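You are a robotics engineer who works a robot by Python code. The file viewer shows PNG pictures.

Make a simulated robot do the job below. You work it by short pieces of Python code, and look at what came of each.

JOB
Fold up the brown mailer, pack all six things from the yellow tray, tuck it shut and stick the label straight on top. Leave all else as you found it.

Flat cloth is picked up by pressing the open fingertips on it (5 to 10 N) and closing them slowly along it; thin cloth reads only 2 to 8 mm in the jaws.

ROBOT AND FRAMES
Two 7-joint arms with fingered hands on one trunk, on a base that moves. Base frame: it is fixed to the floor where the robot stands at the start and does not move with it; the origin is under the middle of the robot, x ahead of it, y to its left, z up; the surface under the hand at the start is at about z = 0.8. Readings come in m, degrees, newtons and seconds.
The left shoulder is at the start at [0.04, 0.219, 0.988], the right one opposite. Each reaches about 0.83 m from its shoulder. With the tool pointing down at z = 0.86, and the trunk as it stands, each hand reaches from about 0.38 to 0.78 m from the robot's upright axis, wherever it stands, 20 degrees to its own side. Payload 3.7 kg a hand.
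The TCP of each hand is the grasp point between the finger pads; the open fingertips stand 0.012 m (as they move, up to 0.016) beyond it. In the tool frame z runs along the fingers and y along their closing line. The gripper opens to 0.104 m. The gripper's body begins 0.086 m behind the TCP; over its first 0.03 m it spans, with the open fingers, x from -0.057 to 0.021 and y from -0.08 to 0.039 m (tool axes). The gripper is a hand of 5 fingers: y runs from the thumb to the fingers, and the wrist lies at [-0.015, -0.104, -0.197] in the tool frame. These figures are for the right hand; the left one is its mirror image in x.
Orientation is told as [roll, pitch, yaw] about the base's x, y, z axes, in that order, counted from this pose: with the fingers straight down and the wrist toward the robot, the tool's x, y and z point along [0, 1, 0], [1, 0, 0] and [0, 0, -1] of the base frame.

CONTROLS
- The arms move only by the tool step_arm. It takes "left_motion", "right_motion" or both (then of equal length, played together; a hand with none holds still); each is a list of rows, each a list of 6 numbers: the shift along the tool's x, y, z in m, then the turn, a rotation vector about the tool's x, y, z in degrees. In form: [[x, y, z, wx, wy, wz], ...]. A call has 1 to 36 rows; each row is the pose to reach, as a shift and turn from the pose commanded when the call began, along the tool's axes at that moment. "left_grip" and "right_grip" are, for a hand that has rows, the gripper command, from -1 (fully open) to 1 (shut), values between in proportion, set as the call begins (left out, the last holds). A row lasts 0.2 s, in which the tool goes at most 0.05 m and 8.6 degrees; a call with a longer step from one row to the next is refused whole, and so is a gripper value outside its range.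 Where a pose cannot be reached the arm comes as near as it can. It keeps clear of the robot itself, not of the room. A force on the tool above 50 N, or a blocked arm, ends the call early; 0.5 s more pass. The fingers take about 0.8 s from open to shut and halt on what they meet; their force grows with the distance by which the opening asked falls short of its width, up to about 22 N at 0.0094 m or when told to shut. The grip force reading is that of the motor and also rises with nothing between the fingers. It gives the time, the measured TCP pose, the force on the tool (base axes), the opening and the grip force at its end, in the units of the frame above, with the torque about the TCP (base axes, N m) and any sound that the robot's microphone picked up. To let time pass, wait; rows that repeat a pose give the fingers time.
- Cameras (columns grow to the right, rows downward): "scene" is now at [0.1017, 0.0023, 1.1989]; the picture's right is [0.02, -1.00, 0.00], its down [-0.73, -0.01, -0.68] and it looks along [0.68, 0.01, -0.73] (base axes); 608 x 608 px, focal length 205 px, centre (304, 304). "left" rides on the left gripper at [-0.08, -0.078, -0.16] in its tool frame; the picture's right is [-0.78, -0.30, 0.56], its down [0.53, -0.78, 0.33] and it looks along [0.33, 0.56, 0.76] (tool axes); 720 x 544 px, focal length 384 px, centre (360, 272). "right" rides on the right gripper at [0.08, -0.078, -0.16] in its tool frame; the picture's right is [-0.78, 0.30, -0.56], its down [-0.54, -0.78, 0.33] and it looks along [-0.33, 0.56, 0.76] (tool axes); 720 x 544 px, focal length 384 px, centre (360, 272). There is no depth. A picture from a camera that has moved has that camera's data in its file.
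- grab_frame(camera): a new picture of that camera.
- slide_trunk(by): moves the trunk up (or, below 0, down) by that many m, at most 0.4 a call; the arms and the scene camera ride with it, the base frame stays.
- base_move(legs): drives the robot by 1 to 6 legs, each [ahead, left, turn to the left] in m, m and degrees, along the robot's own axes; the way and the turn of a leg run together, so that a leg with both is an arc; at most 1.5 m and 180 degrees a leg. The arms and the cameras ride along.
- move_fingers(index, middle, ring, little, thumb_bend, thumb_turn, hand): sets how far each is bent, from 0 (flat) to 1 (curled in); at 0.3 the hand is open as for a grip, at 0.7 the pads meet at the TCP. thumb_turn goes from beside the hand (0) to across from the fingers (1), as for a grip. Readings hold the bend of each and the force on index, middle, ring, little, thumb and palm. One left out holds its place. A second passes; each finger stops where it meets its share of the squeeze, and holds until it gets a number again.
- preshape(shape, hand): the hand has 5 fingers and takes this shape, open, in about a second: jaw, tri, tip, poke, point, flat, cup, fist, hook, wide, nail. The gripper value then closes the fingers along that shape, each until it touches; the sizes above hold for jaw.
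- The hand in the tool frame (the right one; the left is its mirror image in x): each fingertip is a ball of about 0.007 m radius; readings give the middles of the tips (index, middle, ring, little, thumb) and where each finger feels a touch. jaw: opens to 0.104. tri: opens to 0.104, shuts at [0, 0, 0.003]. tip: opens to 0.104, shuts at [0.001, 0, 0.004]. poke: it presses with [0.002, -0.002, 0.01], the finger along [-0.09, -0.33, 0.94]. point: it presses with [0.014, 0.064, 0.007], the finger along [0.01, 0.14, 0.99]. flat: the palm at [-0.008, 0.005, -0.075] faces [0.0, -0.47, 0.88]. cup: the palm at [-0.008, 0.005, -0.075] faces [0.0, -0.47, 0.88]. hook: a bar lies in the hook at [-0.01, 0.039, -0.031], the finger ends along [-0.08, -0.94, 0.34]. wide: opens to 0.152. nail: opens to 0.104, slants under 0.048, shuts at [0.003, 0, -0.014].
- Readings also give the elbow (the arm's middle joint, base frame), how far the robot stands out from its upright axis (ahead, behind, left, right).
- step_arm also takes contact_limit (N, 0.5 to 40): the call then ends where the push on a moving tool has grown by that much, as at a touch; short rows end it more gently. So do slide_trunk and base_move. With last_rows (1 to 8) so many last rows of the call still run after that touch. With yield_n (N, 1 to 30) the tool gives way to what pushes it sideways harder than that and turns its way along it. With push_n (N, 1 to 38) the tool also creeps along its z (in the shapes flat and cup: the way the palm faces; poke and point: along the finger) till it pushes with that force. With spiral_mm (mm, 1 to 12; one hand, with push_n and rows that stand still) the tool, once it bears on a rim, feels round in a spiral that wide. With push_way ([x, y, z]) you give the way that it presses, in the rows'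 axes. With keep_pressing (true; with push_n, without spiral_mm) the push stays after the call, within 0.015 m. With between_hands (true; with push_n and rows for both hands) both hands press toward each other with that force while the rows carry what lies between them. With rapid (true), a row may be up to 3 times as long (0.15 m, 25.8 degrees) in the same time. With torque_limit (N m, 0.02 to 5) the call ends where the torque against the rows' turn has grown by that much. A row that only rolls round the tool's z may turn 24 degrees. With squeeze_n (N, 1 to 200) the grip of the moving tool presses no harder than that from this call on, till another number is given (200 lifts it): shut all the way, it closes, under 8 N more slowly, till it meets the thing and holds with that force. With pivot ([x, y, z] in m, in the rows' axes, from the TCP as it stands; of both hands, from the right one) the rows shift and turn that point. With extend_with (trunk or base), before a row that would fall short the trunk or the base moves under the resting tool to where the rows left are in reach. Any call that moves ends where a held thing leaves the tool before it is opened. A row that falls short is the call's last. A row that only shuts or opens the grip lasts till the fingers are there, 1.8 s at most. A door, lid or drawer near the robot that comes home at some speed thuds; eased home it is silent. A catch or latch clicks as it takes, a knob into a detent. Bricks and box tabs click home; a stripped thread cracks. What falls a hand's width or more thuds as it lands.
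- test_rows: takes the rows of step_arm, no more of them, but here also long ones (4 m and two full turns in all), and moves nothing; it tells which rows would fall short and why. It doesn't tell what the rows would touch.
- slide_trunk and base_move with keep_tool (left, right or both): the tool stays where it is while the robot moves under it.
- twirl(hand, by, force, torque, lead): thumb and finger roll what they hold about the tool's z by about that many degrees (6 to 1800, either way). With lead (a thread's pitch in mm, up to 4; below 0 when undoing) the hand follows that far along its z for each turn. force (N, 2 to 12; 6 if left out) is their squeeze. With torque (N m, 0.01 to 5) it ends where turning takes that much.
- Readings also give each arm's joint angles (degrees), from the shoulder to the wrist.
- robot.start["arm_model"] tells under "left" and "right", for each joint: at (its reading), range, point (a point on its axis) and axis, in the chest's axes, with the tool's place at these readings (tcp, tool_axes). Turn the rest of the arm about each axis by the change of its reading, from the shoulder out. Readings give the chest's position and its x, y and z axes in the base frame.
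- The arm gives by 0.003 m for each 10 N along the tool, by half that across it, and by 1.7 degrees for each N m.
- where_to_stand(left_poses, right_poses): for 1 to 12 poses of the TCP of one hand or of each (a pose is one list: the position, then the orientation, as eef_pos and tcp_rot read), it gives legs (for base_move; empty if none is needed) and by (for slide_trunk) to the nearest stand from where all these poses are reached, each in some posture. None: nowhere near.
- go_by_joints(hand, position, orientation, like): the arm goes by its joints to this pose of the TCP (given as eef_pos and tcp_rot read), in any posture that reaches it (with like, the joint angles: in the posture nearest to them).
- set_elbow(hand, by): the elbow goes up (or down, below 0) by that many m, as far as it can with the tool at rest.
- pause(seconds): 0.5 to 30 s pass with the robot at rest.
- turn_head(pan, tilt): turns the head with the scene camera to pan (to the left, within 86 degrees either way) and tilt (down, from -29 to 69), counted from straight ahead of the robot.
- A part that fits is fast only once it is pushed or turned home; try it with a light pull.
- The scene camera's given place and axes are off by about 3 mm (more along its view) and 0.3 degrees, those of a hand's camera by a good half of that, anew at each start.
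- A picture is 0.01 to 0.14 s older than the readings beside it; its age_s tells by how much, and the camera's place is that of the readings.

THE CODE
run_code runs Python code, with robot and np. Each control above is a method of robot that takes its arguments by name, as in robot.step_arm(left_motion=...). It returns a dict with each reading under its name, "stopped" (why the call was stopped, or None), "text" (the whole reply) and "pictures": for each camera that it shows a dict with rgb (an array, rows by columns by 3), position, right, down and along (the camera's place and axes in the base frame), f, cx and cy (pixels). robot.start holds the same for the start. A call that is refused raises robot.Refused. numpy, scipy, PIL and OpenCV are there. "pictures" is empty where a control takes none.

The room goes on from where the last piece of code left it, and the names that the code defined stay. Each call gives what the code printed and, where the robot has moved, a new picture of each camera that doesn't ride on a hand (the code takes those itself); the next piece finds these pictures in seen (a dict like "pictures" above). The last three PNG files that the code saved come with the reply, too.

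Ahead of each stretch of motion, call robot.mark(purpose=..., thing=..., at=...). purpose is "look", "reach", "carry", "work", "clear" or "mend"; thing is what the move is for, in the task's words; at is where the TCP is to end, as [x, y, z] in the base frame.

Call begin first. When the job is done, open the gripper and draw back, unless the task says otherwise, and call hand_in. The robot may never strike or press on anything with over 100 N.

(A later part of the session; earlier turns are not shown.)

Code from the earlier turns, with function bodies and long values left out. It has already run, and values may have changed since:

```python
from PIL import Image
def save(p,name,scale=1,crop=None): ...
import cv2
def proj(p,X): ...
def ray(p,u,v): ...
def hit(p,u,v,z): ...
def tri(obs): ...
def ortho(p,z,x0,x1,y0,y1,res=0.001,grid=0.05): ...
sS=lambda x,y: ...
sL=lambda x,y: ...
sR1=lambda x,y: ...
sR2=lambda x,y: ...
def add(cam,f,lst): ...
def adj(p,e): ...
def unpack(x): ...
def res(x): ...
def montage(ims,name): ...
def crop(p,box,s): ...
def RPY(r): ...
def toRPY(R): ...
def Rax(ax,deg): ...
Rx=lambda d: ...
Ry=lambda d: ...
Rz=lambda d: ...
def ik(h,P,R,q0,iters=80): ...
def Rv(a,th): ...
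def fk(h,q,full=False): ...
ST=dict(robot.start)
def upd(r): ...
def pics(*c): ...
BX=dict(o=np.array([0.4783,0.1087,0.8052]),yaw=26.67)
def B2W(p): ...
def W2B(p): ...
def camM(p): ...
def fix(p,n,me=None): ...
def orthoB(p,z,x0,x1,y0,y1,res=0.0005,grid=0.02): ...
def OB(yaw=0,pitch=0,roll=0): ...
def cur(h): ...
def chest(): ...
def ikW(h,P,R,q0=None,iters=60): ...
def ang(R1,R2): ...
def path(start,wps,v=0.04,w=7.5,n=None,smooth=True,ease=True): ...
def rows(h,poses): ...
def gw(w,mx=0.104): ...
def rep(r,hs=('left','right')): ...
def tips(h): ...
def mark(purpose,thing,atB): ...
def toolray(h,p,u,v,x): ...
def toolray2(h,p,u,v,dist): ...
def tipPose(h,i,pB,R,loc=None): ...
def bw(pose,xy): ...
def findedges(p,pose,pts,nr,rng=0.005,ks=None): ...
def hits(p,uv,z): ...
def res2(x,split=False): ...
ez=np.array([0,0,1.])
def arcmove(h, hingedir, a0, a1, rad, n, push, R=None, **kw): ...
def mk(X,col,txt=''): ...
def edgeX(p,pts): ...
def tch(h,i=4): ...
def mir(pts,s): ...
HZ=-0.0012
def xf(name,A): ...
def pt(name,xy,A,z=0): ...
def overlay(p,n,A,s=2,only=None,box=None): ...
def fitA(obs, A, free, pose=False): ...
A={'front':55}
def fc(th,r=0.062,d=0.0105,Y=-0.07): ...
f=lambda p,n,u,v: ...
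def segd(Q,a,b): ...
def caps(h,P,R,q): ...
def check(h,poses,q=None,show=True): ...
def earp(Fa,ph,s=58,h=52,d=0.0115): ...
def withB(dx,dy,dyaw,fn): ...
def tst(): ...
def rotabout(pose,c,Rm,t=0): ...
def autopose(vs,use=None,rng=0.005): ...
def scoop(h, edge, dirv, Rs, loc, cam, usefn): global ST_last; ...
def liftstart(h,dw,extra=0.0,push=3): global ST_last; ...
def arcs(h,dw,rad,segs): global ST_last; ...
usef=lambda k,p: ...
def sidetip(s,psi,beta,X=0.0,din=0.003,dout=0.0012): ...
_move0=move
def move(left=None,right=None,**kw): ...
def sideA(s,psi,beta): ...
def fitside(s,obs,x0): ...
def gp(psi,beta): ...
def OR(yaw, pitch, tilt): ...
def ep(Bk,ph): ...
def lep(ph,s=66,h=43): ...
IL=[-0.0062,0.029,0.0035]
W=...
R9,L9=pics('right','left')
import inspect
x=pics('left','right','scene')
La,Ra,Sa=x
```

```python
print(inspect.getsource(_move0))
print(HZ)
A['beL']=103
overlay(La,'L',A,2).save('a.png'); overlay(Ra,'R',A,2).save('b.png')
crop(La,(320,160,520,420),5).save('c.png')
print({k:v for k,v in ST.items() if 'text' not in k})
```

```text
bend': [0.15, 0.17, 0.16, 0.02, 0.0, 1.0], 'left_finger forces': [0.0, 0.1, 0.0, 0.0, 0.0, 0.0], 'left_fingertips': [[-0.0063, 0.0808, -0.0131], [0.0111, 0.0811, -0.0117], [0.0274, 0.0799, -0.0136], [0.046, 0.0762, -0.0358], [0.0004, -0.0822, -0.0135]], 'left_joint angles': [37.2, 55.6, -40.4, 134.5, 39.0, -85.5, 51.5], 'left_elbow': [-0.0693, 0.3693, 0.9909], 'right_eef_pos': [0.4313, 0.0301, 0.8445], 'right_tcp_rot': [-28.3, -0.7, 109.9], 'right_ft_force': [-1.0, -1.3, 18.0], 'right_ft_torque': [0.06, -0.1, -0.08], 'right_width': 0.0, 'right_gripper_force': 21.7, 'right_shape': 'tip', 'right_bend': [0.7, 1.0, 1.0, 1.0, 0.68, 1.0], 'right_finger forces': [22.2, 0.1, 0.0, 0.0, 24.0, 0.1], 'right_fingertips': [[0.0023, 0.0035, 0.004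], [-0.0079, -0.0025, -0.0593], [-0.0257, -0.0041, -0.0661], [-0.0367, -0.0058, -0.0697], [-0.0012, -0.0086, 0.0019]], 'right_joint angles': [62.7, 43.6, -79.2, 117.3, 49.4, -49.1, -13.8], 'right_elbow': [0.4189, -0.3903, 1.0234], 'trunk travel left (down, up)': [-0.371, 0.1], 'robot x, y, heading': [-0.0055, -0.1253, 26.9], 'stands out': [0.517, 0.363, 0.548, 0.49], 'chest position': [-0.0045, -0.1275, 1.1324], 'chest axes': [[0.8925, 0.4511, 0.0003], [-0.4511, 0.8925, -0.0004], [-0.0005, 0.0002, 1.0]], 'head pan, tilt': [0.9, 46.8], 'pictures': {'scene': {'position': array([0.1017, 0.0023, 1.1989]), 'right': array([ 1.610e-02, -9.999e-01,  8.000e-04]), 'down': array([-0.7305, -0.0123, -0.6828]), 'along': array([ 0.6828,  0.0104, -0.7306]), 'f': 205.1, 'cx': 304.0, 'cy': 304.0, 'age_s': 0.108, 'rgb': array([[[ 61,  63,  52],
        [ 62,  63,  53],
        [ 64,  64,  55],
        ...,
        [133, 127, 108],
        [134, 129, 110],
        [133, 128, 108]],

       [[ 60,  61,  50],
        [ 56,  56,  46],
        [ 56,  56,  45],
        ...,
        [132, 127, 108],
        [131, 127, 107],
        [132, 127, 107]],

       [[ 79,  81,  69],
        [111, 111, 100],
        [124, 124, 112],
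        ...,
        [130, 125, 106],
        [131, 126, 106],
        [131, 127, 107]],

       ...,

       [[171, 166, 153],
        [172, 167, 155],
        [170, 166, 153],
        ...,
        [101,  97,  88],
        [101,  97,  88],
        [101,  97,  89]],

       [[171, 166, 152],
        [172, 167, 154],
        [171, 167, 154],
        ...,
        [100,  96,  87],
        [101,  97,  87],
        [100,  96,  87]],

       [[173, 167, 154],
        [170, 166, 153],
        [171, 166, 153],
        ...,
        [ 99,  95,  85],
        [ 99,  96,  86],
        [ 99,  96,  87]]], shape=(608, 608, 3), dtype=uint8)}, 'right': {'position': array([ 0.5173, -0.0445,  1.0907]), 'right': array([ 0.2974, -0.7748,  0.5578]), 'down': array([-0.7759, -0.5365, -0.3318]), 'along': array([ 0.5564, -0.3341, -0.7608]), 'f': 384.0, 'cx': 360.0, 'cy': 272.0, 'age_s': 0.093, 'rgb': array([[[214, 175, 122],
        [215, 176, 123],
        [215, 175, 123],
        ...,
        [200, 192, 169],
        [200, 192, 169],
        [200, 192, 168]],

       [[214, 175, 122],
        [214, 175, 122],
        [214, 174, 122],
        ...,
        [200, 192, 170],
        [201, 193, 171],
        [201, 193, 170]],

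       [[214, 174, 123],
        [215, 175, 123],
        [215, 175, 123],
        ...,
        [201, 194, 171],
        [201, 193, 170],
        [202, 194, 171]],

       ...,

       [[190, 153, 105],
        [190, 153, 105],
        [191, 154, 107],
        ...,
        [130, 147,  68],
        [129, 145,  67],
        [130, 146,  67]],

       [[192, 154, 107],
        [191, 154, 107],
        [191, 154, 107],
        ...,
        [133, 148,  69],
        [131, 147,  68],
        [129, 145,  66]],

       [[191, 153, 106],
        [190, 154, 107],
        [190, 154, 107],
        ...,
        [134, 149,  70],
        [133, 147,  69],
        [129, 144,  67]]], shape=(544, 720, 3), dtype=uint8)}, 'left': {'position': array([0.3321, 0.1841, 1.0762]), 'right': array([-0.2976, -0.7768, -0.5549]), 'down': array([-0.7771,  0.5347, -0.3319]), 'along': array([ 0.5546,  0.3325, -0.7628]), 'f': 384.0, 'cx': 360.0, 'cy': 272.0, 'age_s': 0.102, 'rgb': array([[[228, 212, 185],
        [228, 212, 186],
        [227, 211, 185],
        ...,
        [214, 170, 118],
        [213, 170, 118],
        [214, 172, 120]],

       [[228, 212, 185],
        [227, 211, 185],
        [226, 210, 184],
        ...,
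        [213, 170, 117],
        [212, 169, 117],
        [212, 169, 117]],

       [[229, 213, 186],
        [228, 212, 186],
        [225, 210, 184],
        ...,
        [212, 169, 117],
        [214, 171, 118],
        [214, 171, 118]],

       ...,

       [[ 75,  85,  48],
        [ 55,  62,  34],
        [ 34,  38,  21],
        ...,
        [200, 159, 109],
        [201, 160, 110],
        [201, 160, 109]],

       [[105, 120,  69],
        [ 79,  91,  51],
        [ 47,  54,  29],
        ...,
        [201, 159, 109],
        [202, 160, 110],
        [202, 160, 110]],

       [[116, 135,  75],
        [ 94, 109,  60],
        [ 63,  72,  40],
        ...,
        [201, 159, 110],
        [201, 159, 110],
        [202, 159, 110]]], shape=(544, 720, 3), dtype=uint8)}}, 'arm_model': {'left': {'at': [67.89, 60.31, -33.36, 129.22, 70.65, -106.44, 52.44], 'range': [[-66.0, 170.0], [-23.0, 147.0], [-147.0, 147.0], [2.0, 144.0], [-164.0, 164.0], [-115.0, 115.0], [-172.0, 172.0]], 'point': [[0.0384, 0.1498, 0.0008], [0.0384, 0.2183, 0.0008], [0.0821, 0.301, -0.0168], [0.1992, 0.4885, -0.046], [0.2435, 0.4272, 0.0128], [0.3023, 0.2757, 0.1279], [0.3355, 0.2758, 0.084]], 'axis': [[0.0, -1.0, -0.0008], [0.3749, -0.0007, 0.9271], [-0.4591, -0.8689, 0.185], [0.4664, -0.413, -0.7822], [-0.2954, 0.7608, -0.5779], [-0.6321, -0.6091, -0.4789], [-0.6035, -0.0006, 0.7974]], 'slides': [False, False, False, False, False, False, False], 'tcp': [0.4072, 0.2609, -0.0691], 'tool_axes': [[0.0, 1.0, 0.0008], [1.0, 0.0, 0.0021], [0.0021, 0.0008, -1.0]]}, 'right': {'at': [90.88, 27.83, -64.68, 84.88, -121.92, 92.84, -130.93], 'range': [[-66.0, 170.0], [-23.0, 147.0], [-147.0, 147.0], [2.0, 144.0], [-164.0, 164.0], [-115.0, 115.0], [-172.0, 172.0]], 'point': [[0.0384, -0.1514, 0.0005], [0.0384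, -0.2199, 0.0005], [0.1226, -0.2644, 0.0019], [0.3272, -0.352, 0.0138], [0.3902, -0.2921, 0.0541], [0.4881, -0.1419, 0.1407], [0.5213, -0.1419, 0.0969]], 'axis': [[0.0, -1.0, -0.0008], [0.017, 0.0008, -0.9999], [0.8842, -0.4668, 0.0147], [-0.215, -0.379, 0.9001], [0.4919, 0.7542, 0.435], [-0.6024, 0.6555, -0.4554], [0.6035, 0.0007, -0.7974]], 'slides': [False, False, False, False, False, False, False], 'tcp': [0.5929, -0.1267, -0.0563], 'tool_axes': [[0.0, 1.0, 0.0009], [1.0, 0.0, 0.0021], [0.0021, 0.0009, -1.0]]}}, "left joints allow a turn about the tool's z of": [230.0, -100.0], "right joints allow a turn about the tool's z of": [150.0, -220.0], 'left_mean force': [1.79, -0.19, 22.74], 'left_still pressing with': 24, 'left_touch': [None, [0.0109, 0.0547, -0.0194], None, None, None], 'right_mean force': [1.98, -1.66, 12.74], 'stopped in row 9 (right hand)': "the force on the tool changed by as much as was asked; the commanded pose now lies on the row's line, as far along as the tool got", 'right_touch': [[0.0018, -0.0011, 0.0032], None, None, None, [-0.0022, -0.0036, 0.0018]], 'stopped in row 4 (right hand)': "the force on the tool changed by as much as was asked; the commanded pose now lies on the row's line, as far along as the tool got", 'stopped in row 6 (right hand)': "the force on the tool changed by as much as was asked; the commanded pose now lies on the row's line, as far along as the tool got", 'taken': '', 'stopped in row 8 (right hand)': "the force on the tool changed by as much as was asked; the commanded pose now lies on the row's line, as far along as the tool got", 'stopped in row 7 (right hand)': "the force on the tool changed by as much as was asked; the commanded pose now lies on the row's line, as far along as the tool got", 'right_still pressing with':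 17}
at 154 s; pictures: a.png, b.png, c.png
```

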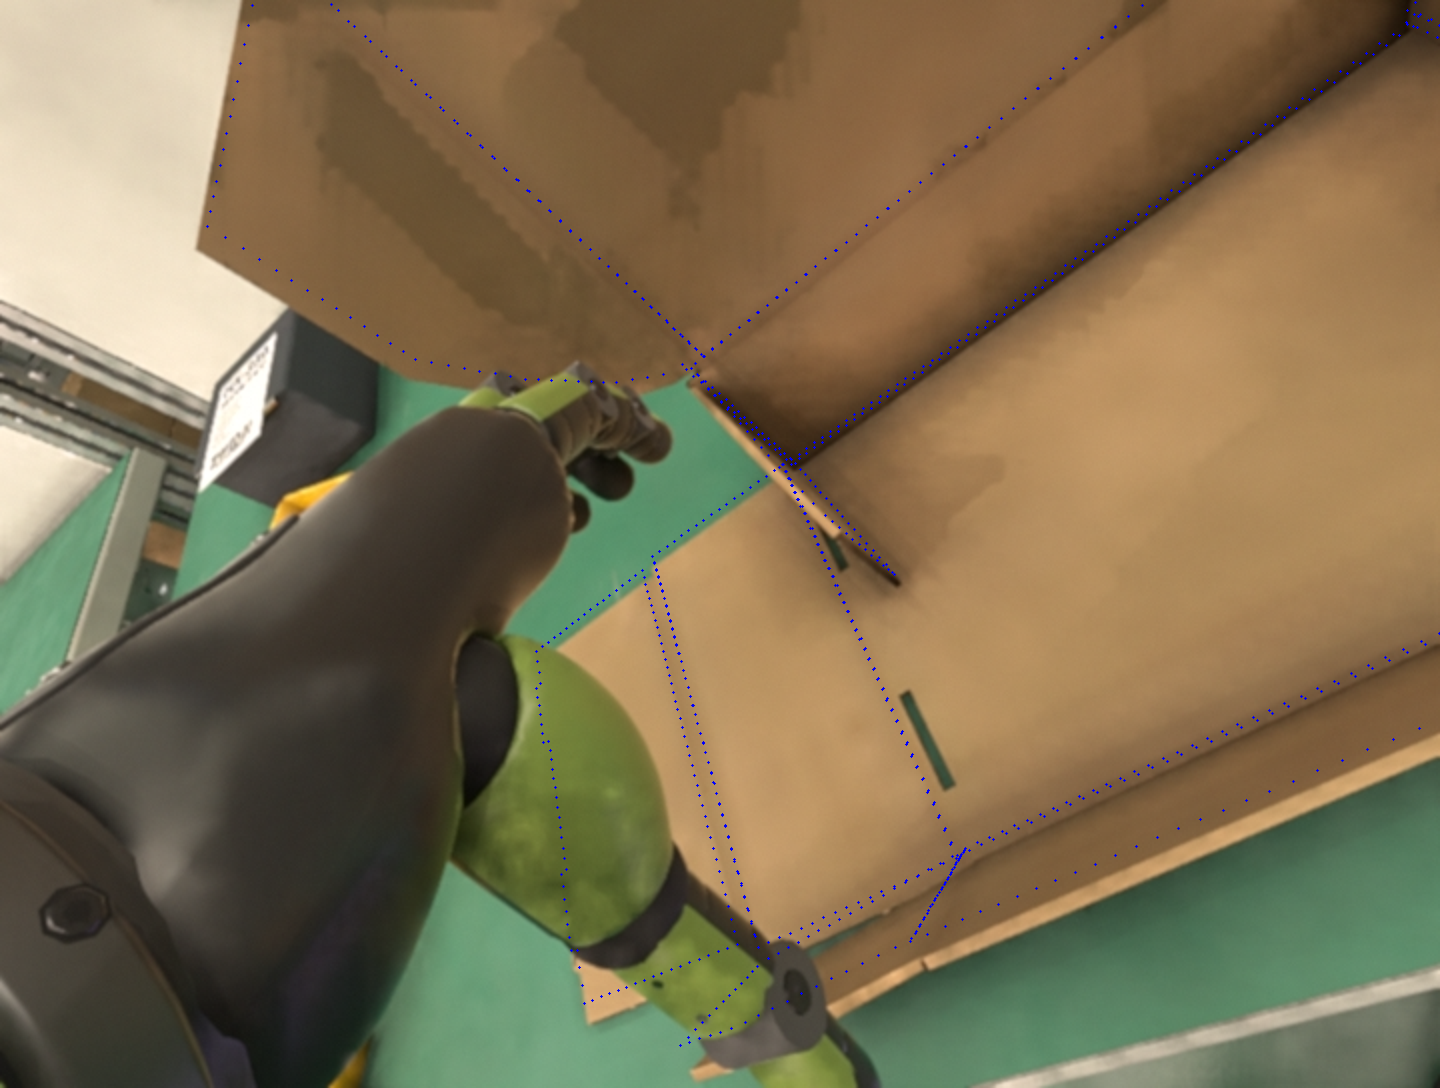

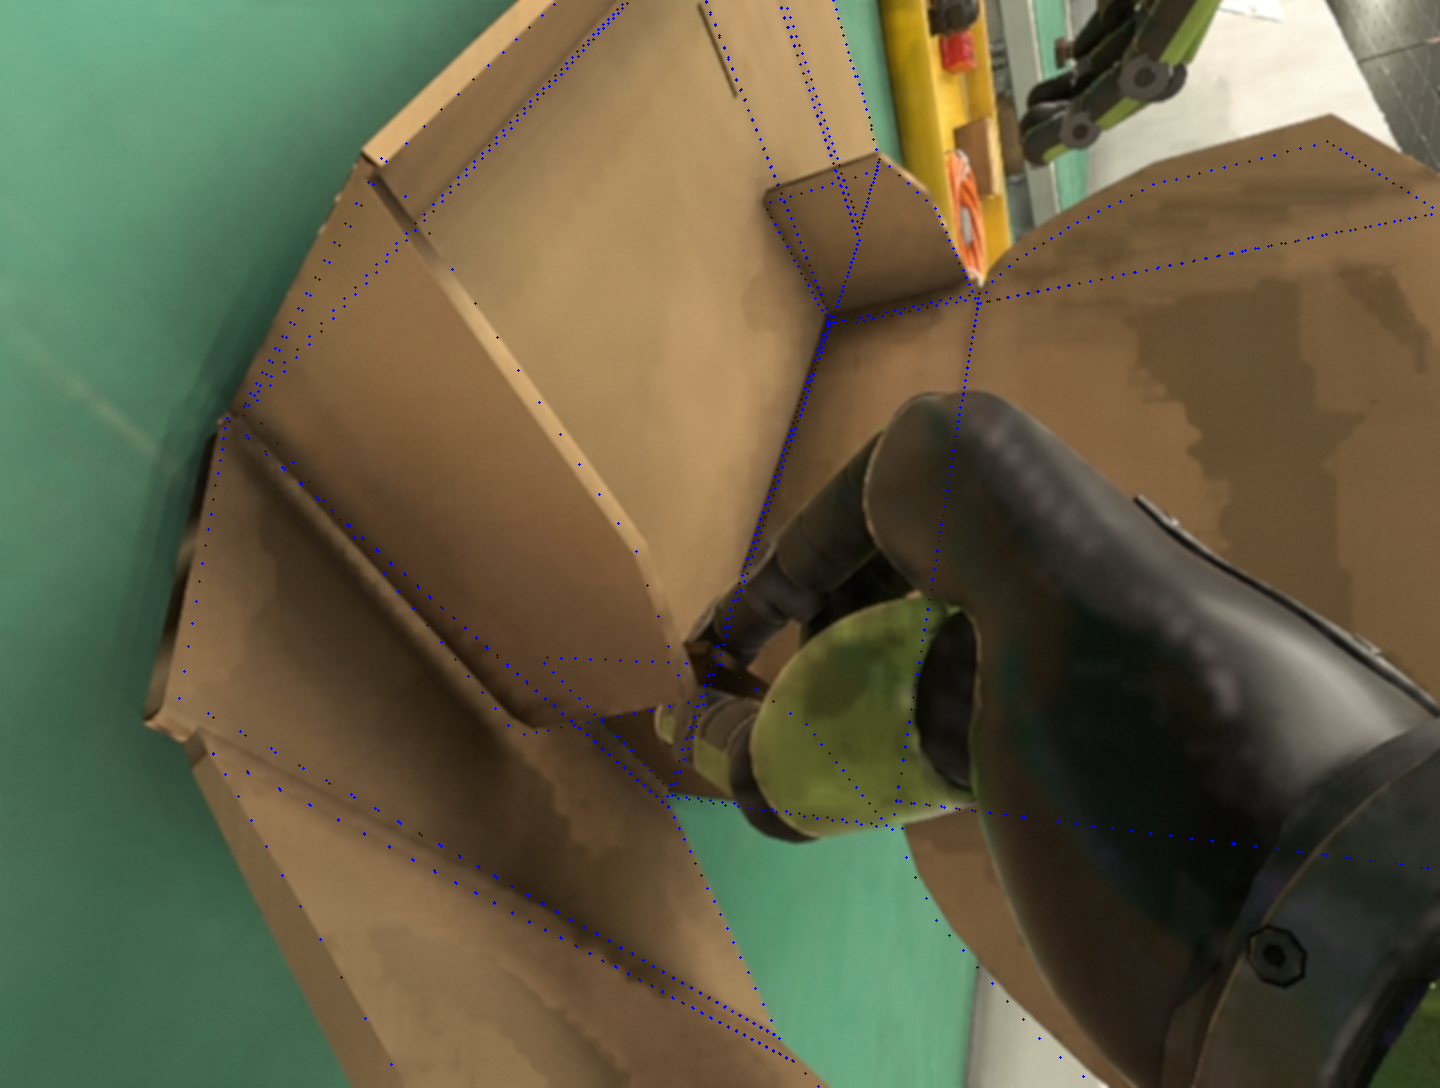

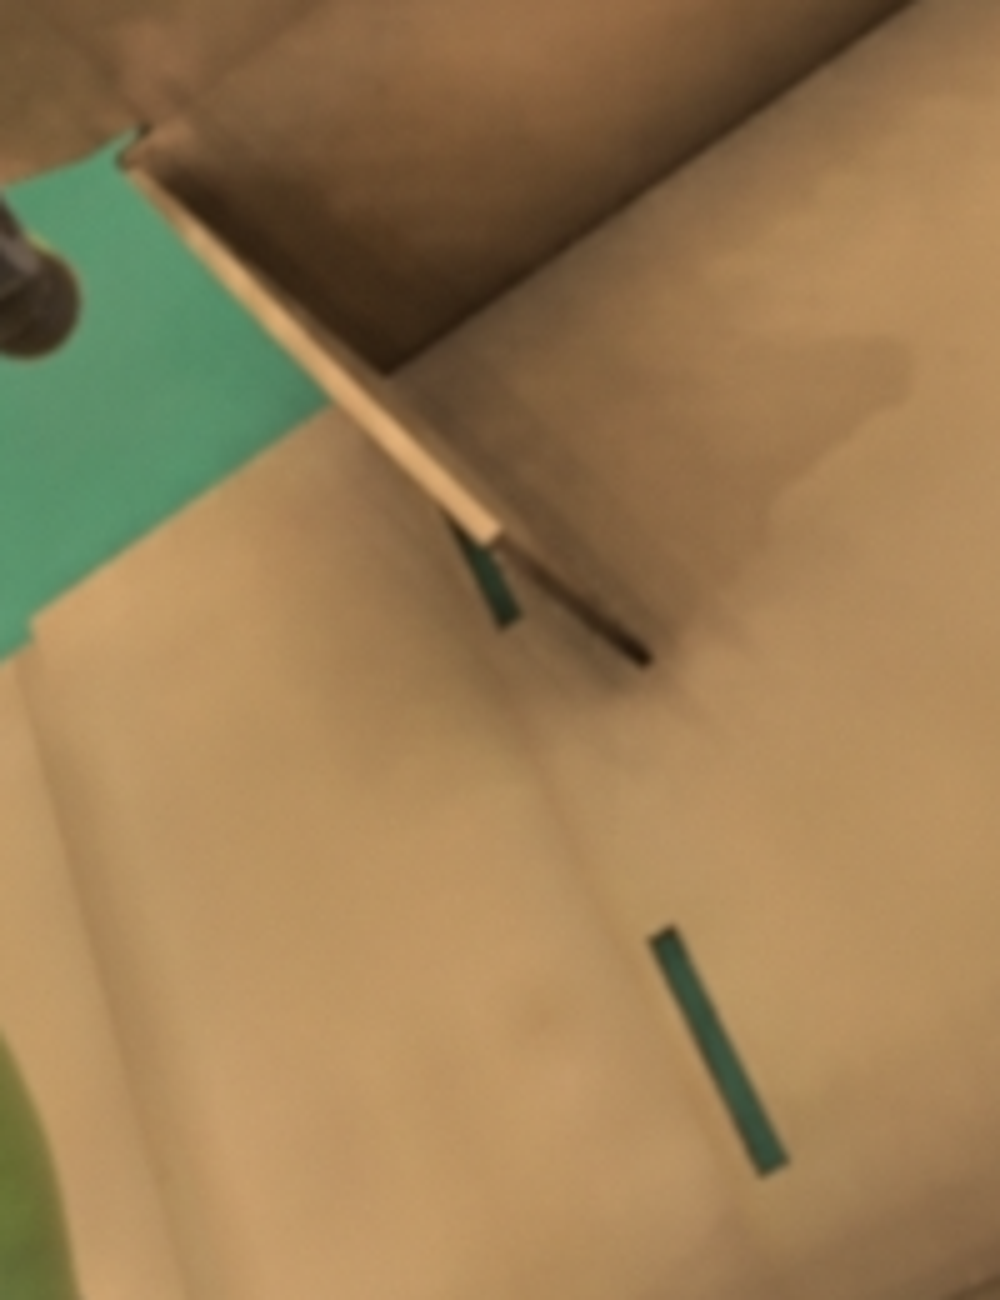

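```python
ST.pop('pictures',None)
c=fix(La,'L')
for nm,(u,v) in dict(outcorner=(326.6,284.4),slotF1=(452.4,346.4),slotF2=(475,394),slotB=(422,284.4),incorner=(295,511),in2=(323,292),inside=(397,235),eartip=(449,292.5)).items():
    print(nm,np.round(W2B(hit(c,u,v,0.803))*1000,1))
c=fix(Ra,'R')
for nm,(u,v) in dict(slotF1=(368,48.5),slotF2=(350,2),eartip=(382.5,101),inside=(414,158.5),backR=(334,398)).items():
    print(nm,np.round(W2B(hit(c,u,v,0.803))*1000,1))
montage([crop(Ra,(330,0,530,180),4),crop(Ra,(60,40,260,240),3.6)],'a.png')
```

```text
outcorner [ 79.  205.5   0. ]
slotF1 [-32.1 121.6   0. ]
slotF2 [-66.5 121.3   0. ]
slotB [ 23.2 122.8   0. ]
incorner [-85.1 282.1   0. ]
in2 [ 73.9 211.4   0. ]
inside [ 79.2 124.7   0. ]
eartip [  5. 107.   0.]
slotF1 [-31.5 121.3   0. ]
slotF2 [-65.8 122.2   0. ]
eartip [  7.9 109.2   0. ]
inside [ 80.7 126.3   0. ]
backR [  82.5 -125.2    0. ]
at 154 s; pictures: a.png
```

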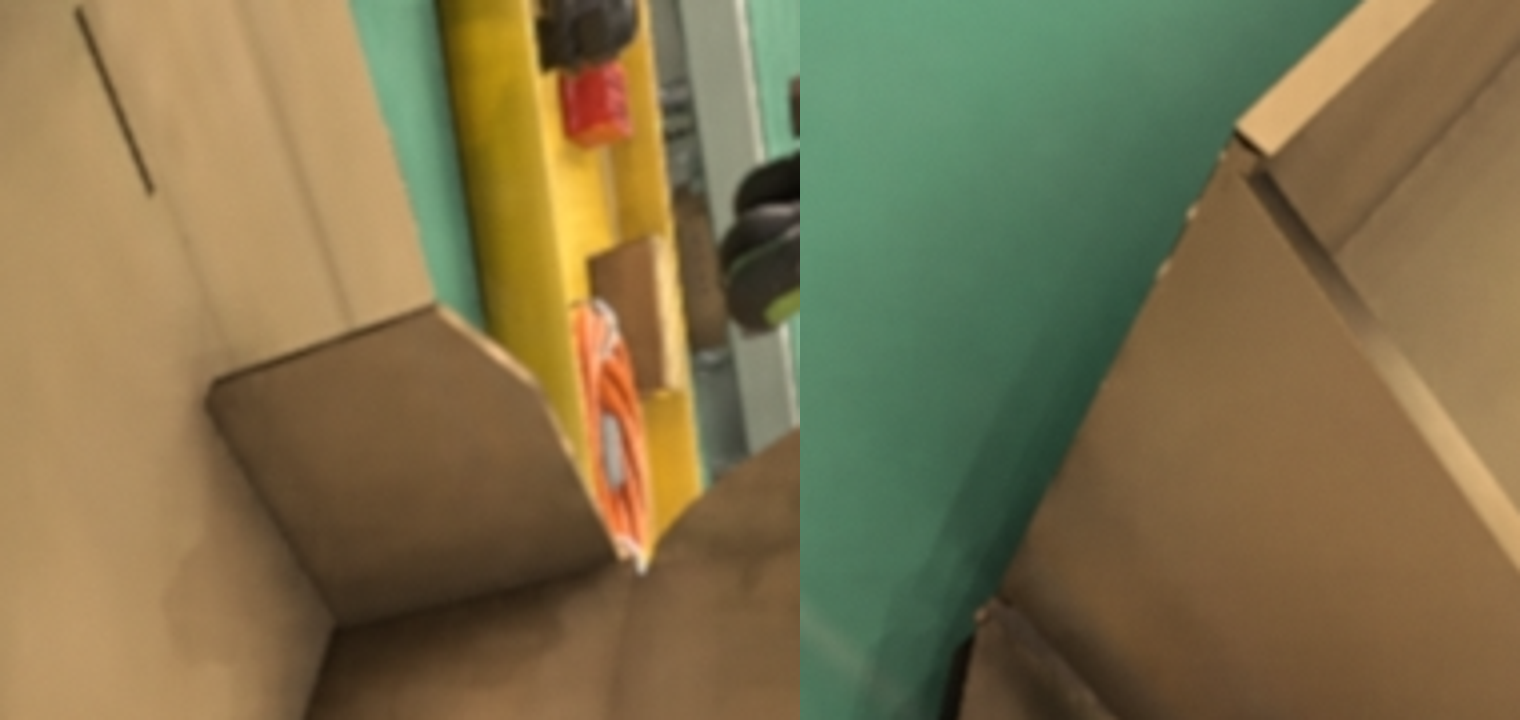

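```python
BX['o']=B2W([-0.003,0,0]);BX['yaw']+=0.75
ex=Rz(BX['yaw'])@[1,0,0];ey=Rz(BX['yaw'])@[0,1,0]
obs=[(La,'L','beL',(153.5,180),418.5,267),(La,'L','beL',(90,205),449,292.5),(Ra,'R','beL',(153.5,180),330+533/4,380/4),(Ra,'R','beL',(142,205),330+437/4,304/4),(Ra,'R','beL',(90,205),330+213/4,383/4),
(Ra,'R','front',(-159.5,-125),60+(1268-800)/3.6,40+155/3.6),(La,'L','front',(-159.5,125),460,480)]
fitA(obs,A,['beL','back','front'])
overlay(La,'L',A,2).save('a.png'); overlay(Ra,'R',A,2).save('b.png')
for s_ in (0.03,0.04,0.05,0.055,0.06): print(s_,np.round(pt('beL',(153.5+ (55-s_*1000)*4.5/55 if s_<=0.055 else 153.5-(s_*1000-55)*11.5/25,125+s_*1000),A,-0.0012)*1000,1))
print(np.round(tips('left')*1000,1))
```

```text
fit {'front': np.float64(69.9), 'feR': 70, 'feL': np.float64(-4.1), 'beR': 92, 'outR': np.float64(45.7), 'rollR': np.float64(10.55), 'inR': np.float64(10.55), 'back': np.float64(97.7), 'beL': np.float64(102.5)} {'o': array([0.36919023, 0.13330227, 0.803     ]), 'yaw': np.float64(20.343383376606795)} res [-22.6 -18.8   5.5   5.1  -8.9  -3.8 -12.   -2.9 -10.7   3.5   0.3  -1.
   1.3  -1.7]
0.03 [ 46.5 118.5  64.8]
0.04 [ 37.  116.3  62.7]
0.05 [ 27.4 114.2  60.5]
0.055 [ 22.6 113.1  59.5]
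0.06 [ 18.1 112.   56.6]
[[  36.   129.3  107.5]
 [  36.5  146.7  106.1]
 [  35.4  163.   107.9]
 [  30.6  181.7  129.8]
 [-126.7  137.8   98.5]]
at 154 s; pictures: a.png, b.png
```

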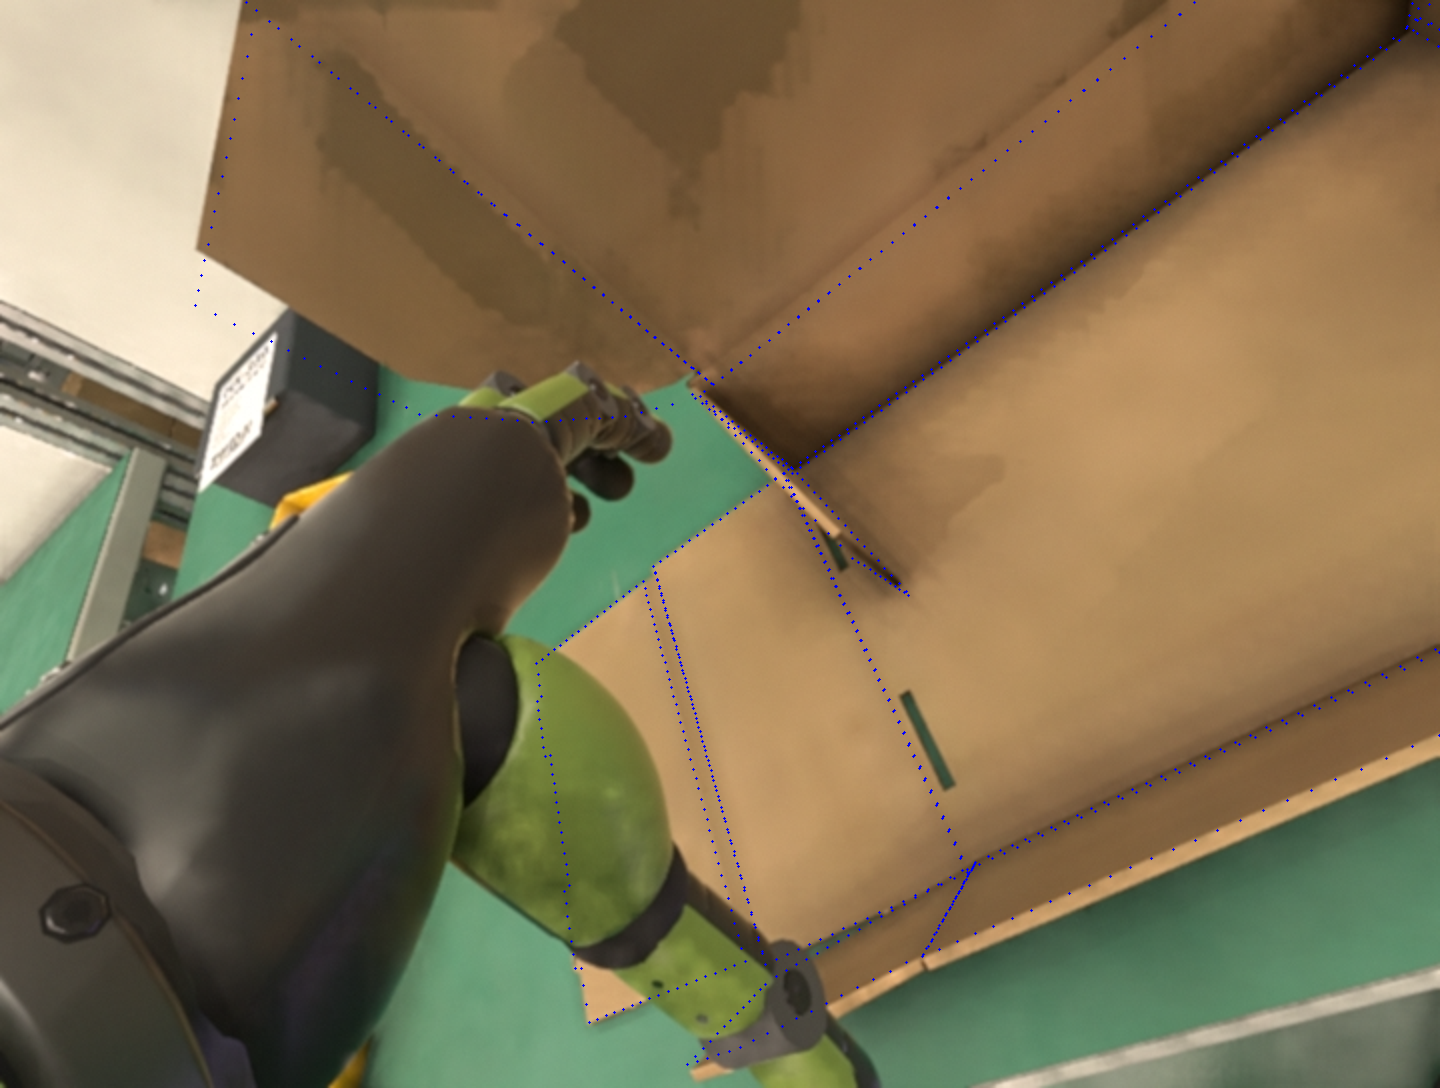

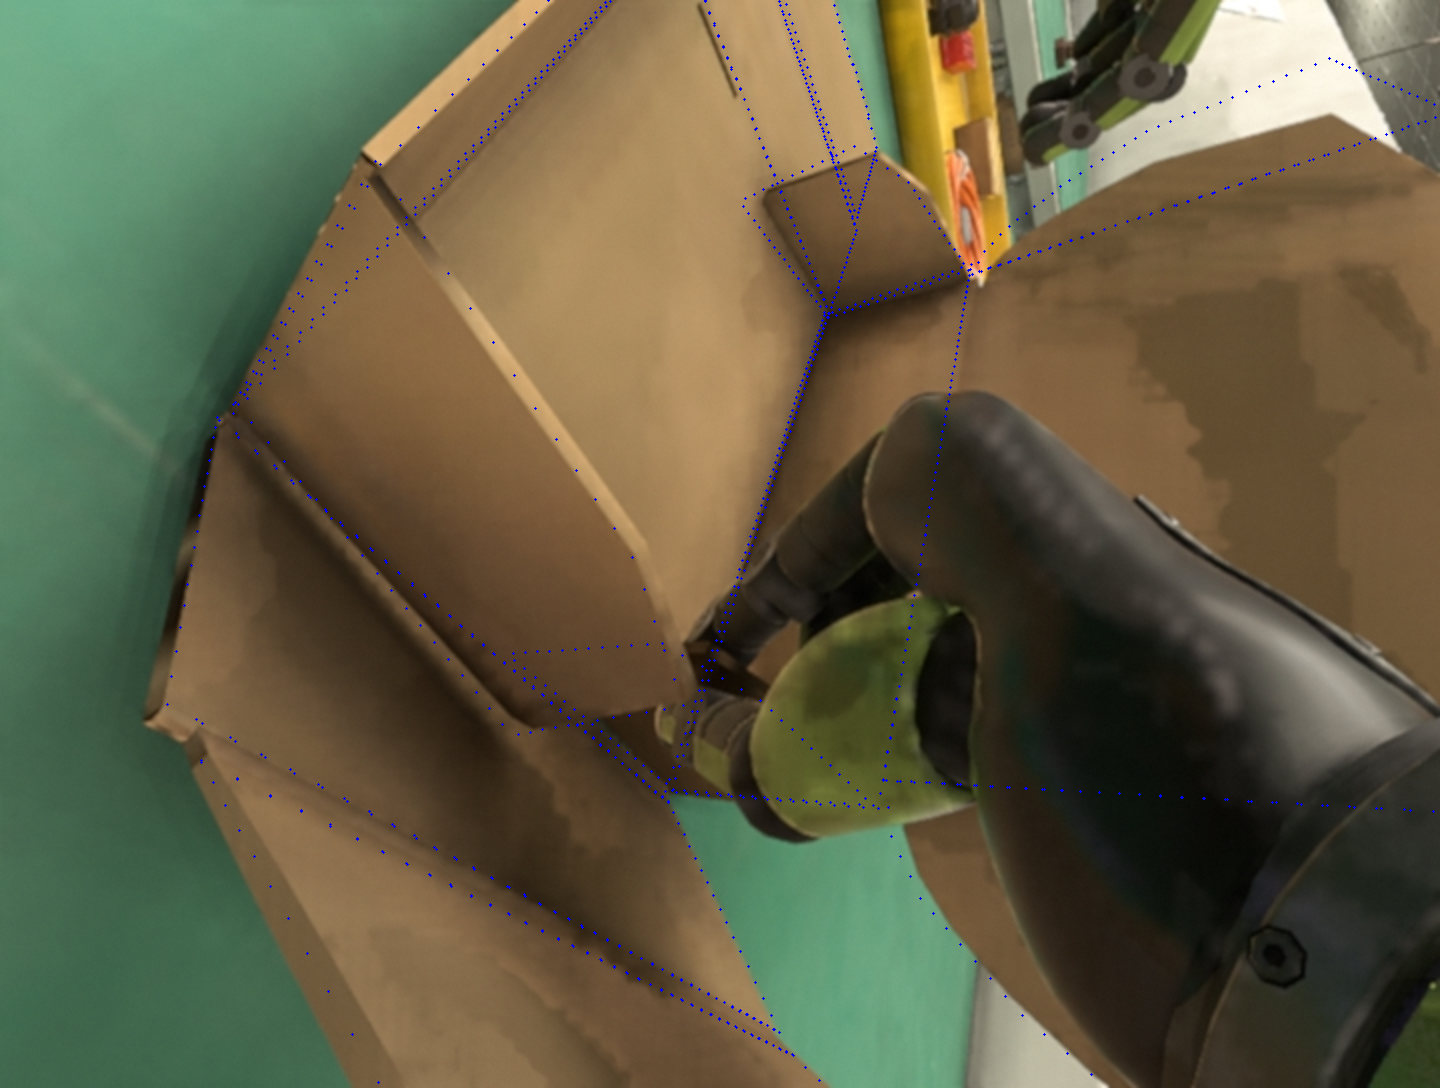

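```python
obs=[(La,'L','beL',(142,205),418.5,267),(La,'L','beL',(90,205),449,292.5),(Ra,'R','beL',(153.5,180),330+533/4,380/4),(Ra,'R','beL',(142,205),330+437/4,304/4),(Ra,'R','beL',(90,205),330+213/4,383/4),
(Ra,'R','dustL',(294,183),665.5,57.5),(La,'L','dustL',(294,183),98.5,124)]
A['back']=91
fitA(obs,A,['beL','back','lid'])
print('tri tip',np.round(W2B(tri([(fix(La,'L'),418.5,267),(fix(Ra,'R'),330+437/4,304/4)]))*1000,1) if True else '')
for s_ in (0.03,0.04,0.05,0.055,0.06,0.08): print(s_,np.round(pt('beL',(153.5+ (55-s_*1000)*4.5/55 if s_<=0.055 else 153.5-(s_*1000-55)*11.5/25,125+s_*1000),A,-0.0012)*1000,1))
overlay(La,'L',A,4,box=(300,150,520,330)).save('a.png')
```

```text
fit {'front': np.float64(69.9), 'feR': 70, 'feL': np.float64(-4.1), 'beR': 92, 'outR': np.float64(45.7), 'rollR': np.float64(10.55), 'inR': np.float64(10.55), 'back': np.float64(91.7), 'beL': np.float64(102.6), 'lid': np.float64(-0.5)} {'o': array([0.36919023, 0.13330227, 0.803     ]), 'yaw': np.float64(20.343383376606795)} res [-1.4  0.4  1.1  1.4  0.6  1.8  0.6  0.2 -2.3  0.8 -0.5  0.4  1.6  0.9]
Traceback (most recent call last):
  File "code77", line 5, in <module>
    print('tri tip',np.round(W2B(tri([(fix(La,'L'),418.5,267),(fix(Ra,'R'),330+437/4,304/4)]))*1000,1) if True else '')
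                             ~~~^^^^^^^^^^^^^^^^^^^^^^^^^^^^^^^^^^^^^^^^^^^^^^^^^^^^^^^^^^^^^^
  File "code11", line 4, in W2B
    def W2B(p): return (np.asarray(p,float)-BX['o'])@Rz(BX['yaw'])
                        ~~~~~~~~~~^^^^^^^^^
ValueError: setting an array element with a sequence. The requested array has an inhomogeneous shape after 1 dimensions. The detected shape was (2,) + inhomogeneous part.
at 154 s; pictures: none, as the robot has not moved
```

```python
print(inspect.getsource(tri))
print('tri tip',tri([(fix(La,'L'),418.5,267),(fix(Ra,'R'),330+437/4,304/4)]))
print(np.round(W2B(tri([(fix(La,'L'),418.5,267),(fix(Ra,'R'),330+437/4,304/4)])[0])*1000,1))
for s_ in (0.03,0.04,0.05,0.055,0.06,0.08): print(s_,np.round(pt('beL',(153.5+ (55-s_*1000)*4.5/55 if s_<=0.055 else 153.5-(s_*1000-55)*11.5/25,125+s_*1000),A,-0.0012)*1000,1))
overlay(La,'L',A,4,box=(300,150,520,330)).save('a.png')
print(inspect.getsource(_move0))
```

```text
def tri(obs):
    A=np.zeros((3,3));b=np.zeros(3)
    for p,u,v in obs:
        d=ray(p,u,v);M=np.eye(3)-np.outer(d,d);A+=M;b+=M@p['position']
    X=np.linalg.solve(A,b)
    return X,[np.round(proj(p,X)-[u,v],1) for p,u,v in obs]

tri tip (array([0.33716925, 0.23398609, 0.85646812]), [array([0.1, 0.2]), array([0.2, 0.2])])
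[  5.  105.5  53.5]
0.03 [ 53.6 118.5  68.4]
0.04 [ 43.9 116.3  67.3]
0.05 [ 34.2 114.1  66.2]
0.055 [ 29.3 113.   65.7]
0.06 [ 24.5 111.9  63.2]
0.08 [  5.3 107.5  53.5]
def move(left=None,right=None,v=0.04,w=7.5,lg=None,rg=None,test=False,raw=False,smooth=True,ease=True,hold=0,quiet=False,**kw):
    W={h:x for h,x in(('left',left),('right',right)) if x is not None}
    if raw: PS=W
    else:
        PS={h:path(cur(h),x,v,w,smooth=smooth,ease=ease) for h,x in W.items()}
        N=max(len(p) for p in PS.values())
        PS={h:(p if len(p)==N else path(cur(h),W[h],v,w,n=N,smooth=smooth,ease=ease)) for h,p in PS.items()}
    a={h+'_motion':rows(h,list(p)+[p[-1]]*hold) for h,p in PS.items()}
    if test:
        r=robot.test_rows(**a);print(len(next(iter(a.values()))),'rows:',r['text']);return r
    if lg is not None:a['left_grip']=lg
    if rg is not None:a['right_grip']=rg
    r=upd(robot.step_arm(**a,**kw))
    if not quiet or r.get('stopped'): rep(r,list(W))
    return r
at 154 s; pictures: a.png
```

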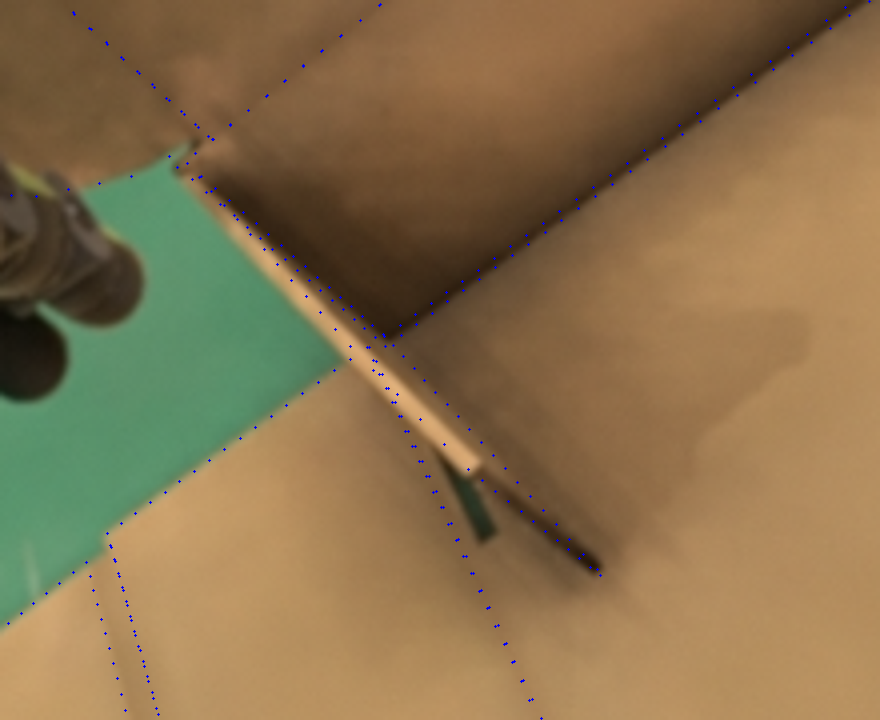

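```python
RL=OB(0,-3.4)
tp=tipPose('left',0,[0.034,0.1133,0.0785],RL)
mark('reach','brown mailer: left back ear',W2B(tp[0]))
r=move(left=[tp],v=0.014)
print(np.round(tips('left')*1000,1))
La,Ra=pics('left','right')
def dots(p,n,P,box,s,rad=0.0075):
    c=fix(p,n);im=np.array(crop(p,box,s))
    for q in P:
        W=B2W(q);u,v=(proj(c,W)-box[:2])*s;d=(W-c['position'])@c['along']
        cv2.circle(im,(int(u),int(v)),max(1,int(rad/d*c['f']*s)),(255,0,0),1)
    return Image.fromarray(im)
montage([dots(La,'L',tips('left'),(260,150,480,370),4),dots(Ra,'R',tips('left'),(380,0,560,220),4)],'a.png')
```

```text
right_still pressing with : 17
   right_touch : [[0.002, -0.0021, 0.0049], None, None, None, [-0.0026, -0.0043, 0.0016]]
   left joints allow a turn about the tool's z of : [230.0, -40.0]
L t=155.1 B [-47.7 119.4  60.9] rpy [-0.  -3.3 -0. ] F [-1.   0.5  0.6] w 0.152 ff [0.0, 0.0, 0.0, 0.0, 0.0, 0.0]
[[  33.7  112.9   78.8]
 [  34.2  130.7   79.2]
 [  34.8  146.7   83.5]
 [  28.   165.7  103.7]
 [-133.1  119.9   71.2]]
at 155 s; pictures: scene, a.png
```

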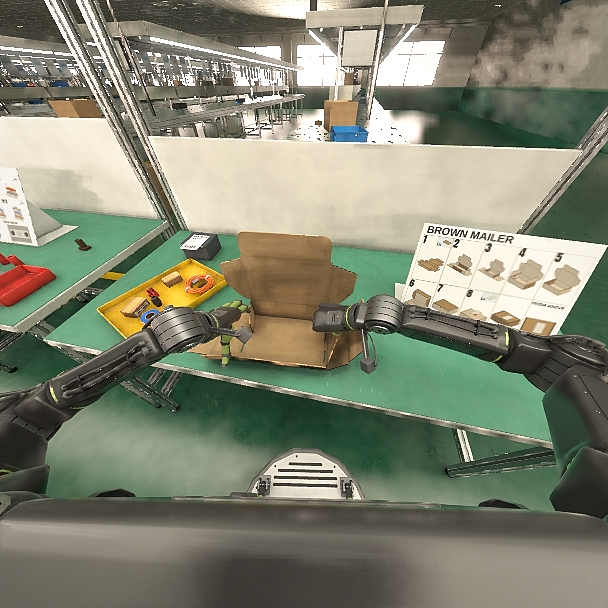

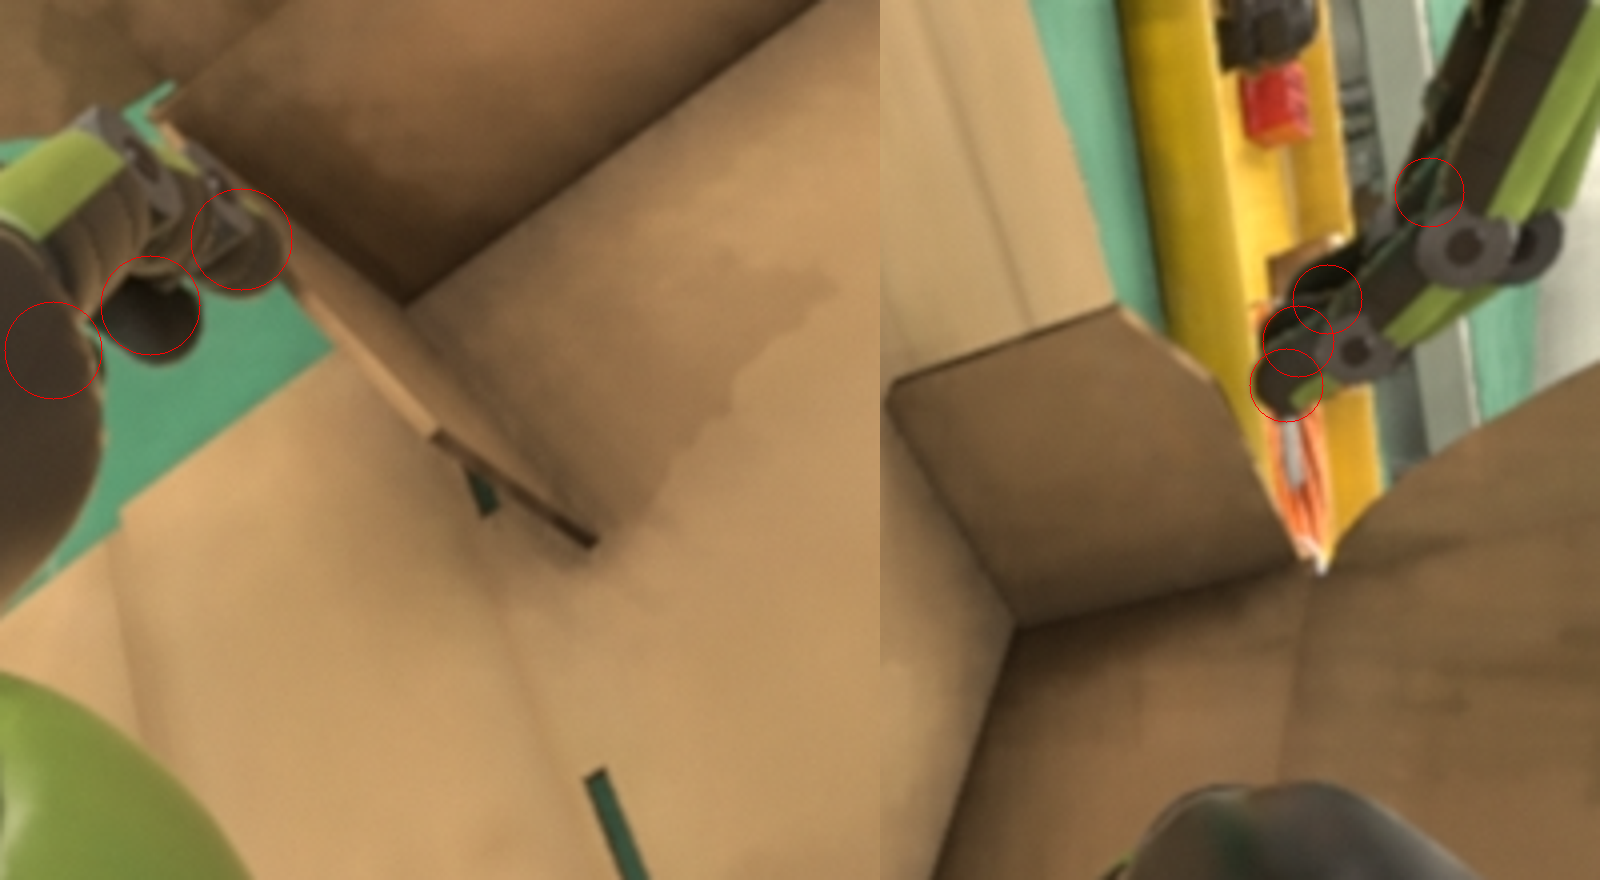

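```python
c=fix(La,'L')
for (u,v,z) in[(300,298,0.0657),(432,437,0.0535),(160,122,0.071),(592,542,0.001)]:
    print(np.round(W2B(hit(c,260+u/4,150+v/4,0.803+z))*1000,1))
print('tip from image',np.round(W2B(hit(c,260+240/4,150+247/4,0.803+0.0788))*1000,1))
```

```text
[ 30.4 113.2  65.7]
[  3.2 106.   53.5]
[ 81.7 125.5  71. ]
[  8.2 106.6   1. ]
tip from image [ 32.5 113.4  78.8]
at 155 s; pictures: none, as the robot has not moved
```

```python
P,R=cur('left')
mark('work','brown mailer: hold back wall up by its left ear',W2B(P-ez*0.006))
ST_last=r=move(left=[(P-ez*d,R) for d in(0.003,0.005,0.005,0.005)],raw=True,push_n=14,push_way=[float(x) for x in R.T@-ez],keep_pressing=True)
print(np.round(tips('left')*1000,1),tch('left',0),ST['left_bend'])
La,Ra=pics('left','right')
montage([dots(La,'L',tips('left'),(260,150,480,370),4),dots(Ra,'R',tips('left'),(380,0,560,220),4)],'a.png')
```

```text
left_mean force : [-5.51, -0.8, 14.9]
   left_still pressing with : 14
   left_touch : [[-0.007, 0.0837, -0.0108], None, None, None, [0.0002, -0.0634, -0.0211]]
   right_mean force : [2.32, 0.23, 15.48]
   right_still pressing with : 17
   right_touch : [[0.0027, 0.0004, 0.004], None, None, None, [-0.0019, -0.0036, 0.0018]]
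   left joints allow a turn about the tool's z of : [230.0, -40.0]
L t=156.4 B [-48.8 117.8  49.4] rpy [-0.2 -3.6  0.1] F [-4.5  1.4 15.7] w 0.152 ff [4.5, 0.1, 0.1, 0.0, 11.0, 0.1]
[[  34.   111.6   70.5]
 [  33.1  129.2   68.1]
 [  33.6  145.2   72.3]
 [  26.6  164.3   92.5]
 [-133.9  118.3   60.4]] [-0.7 -0.2  5. ] [0.13, 0.16, 0.13, 0.0, 0.0, 1.0]
at 156 s; pictures: scene, a.png
```

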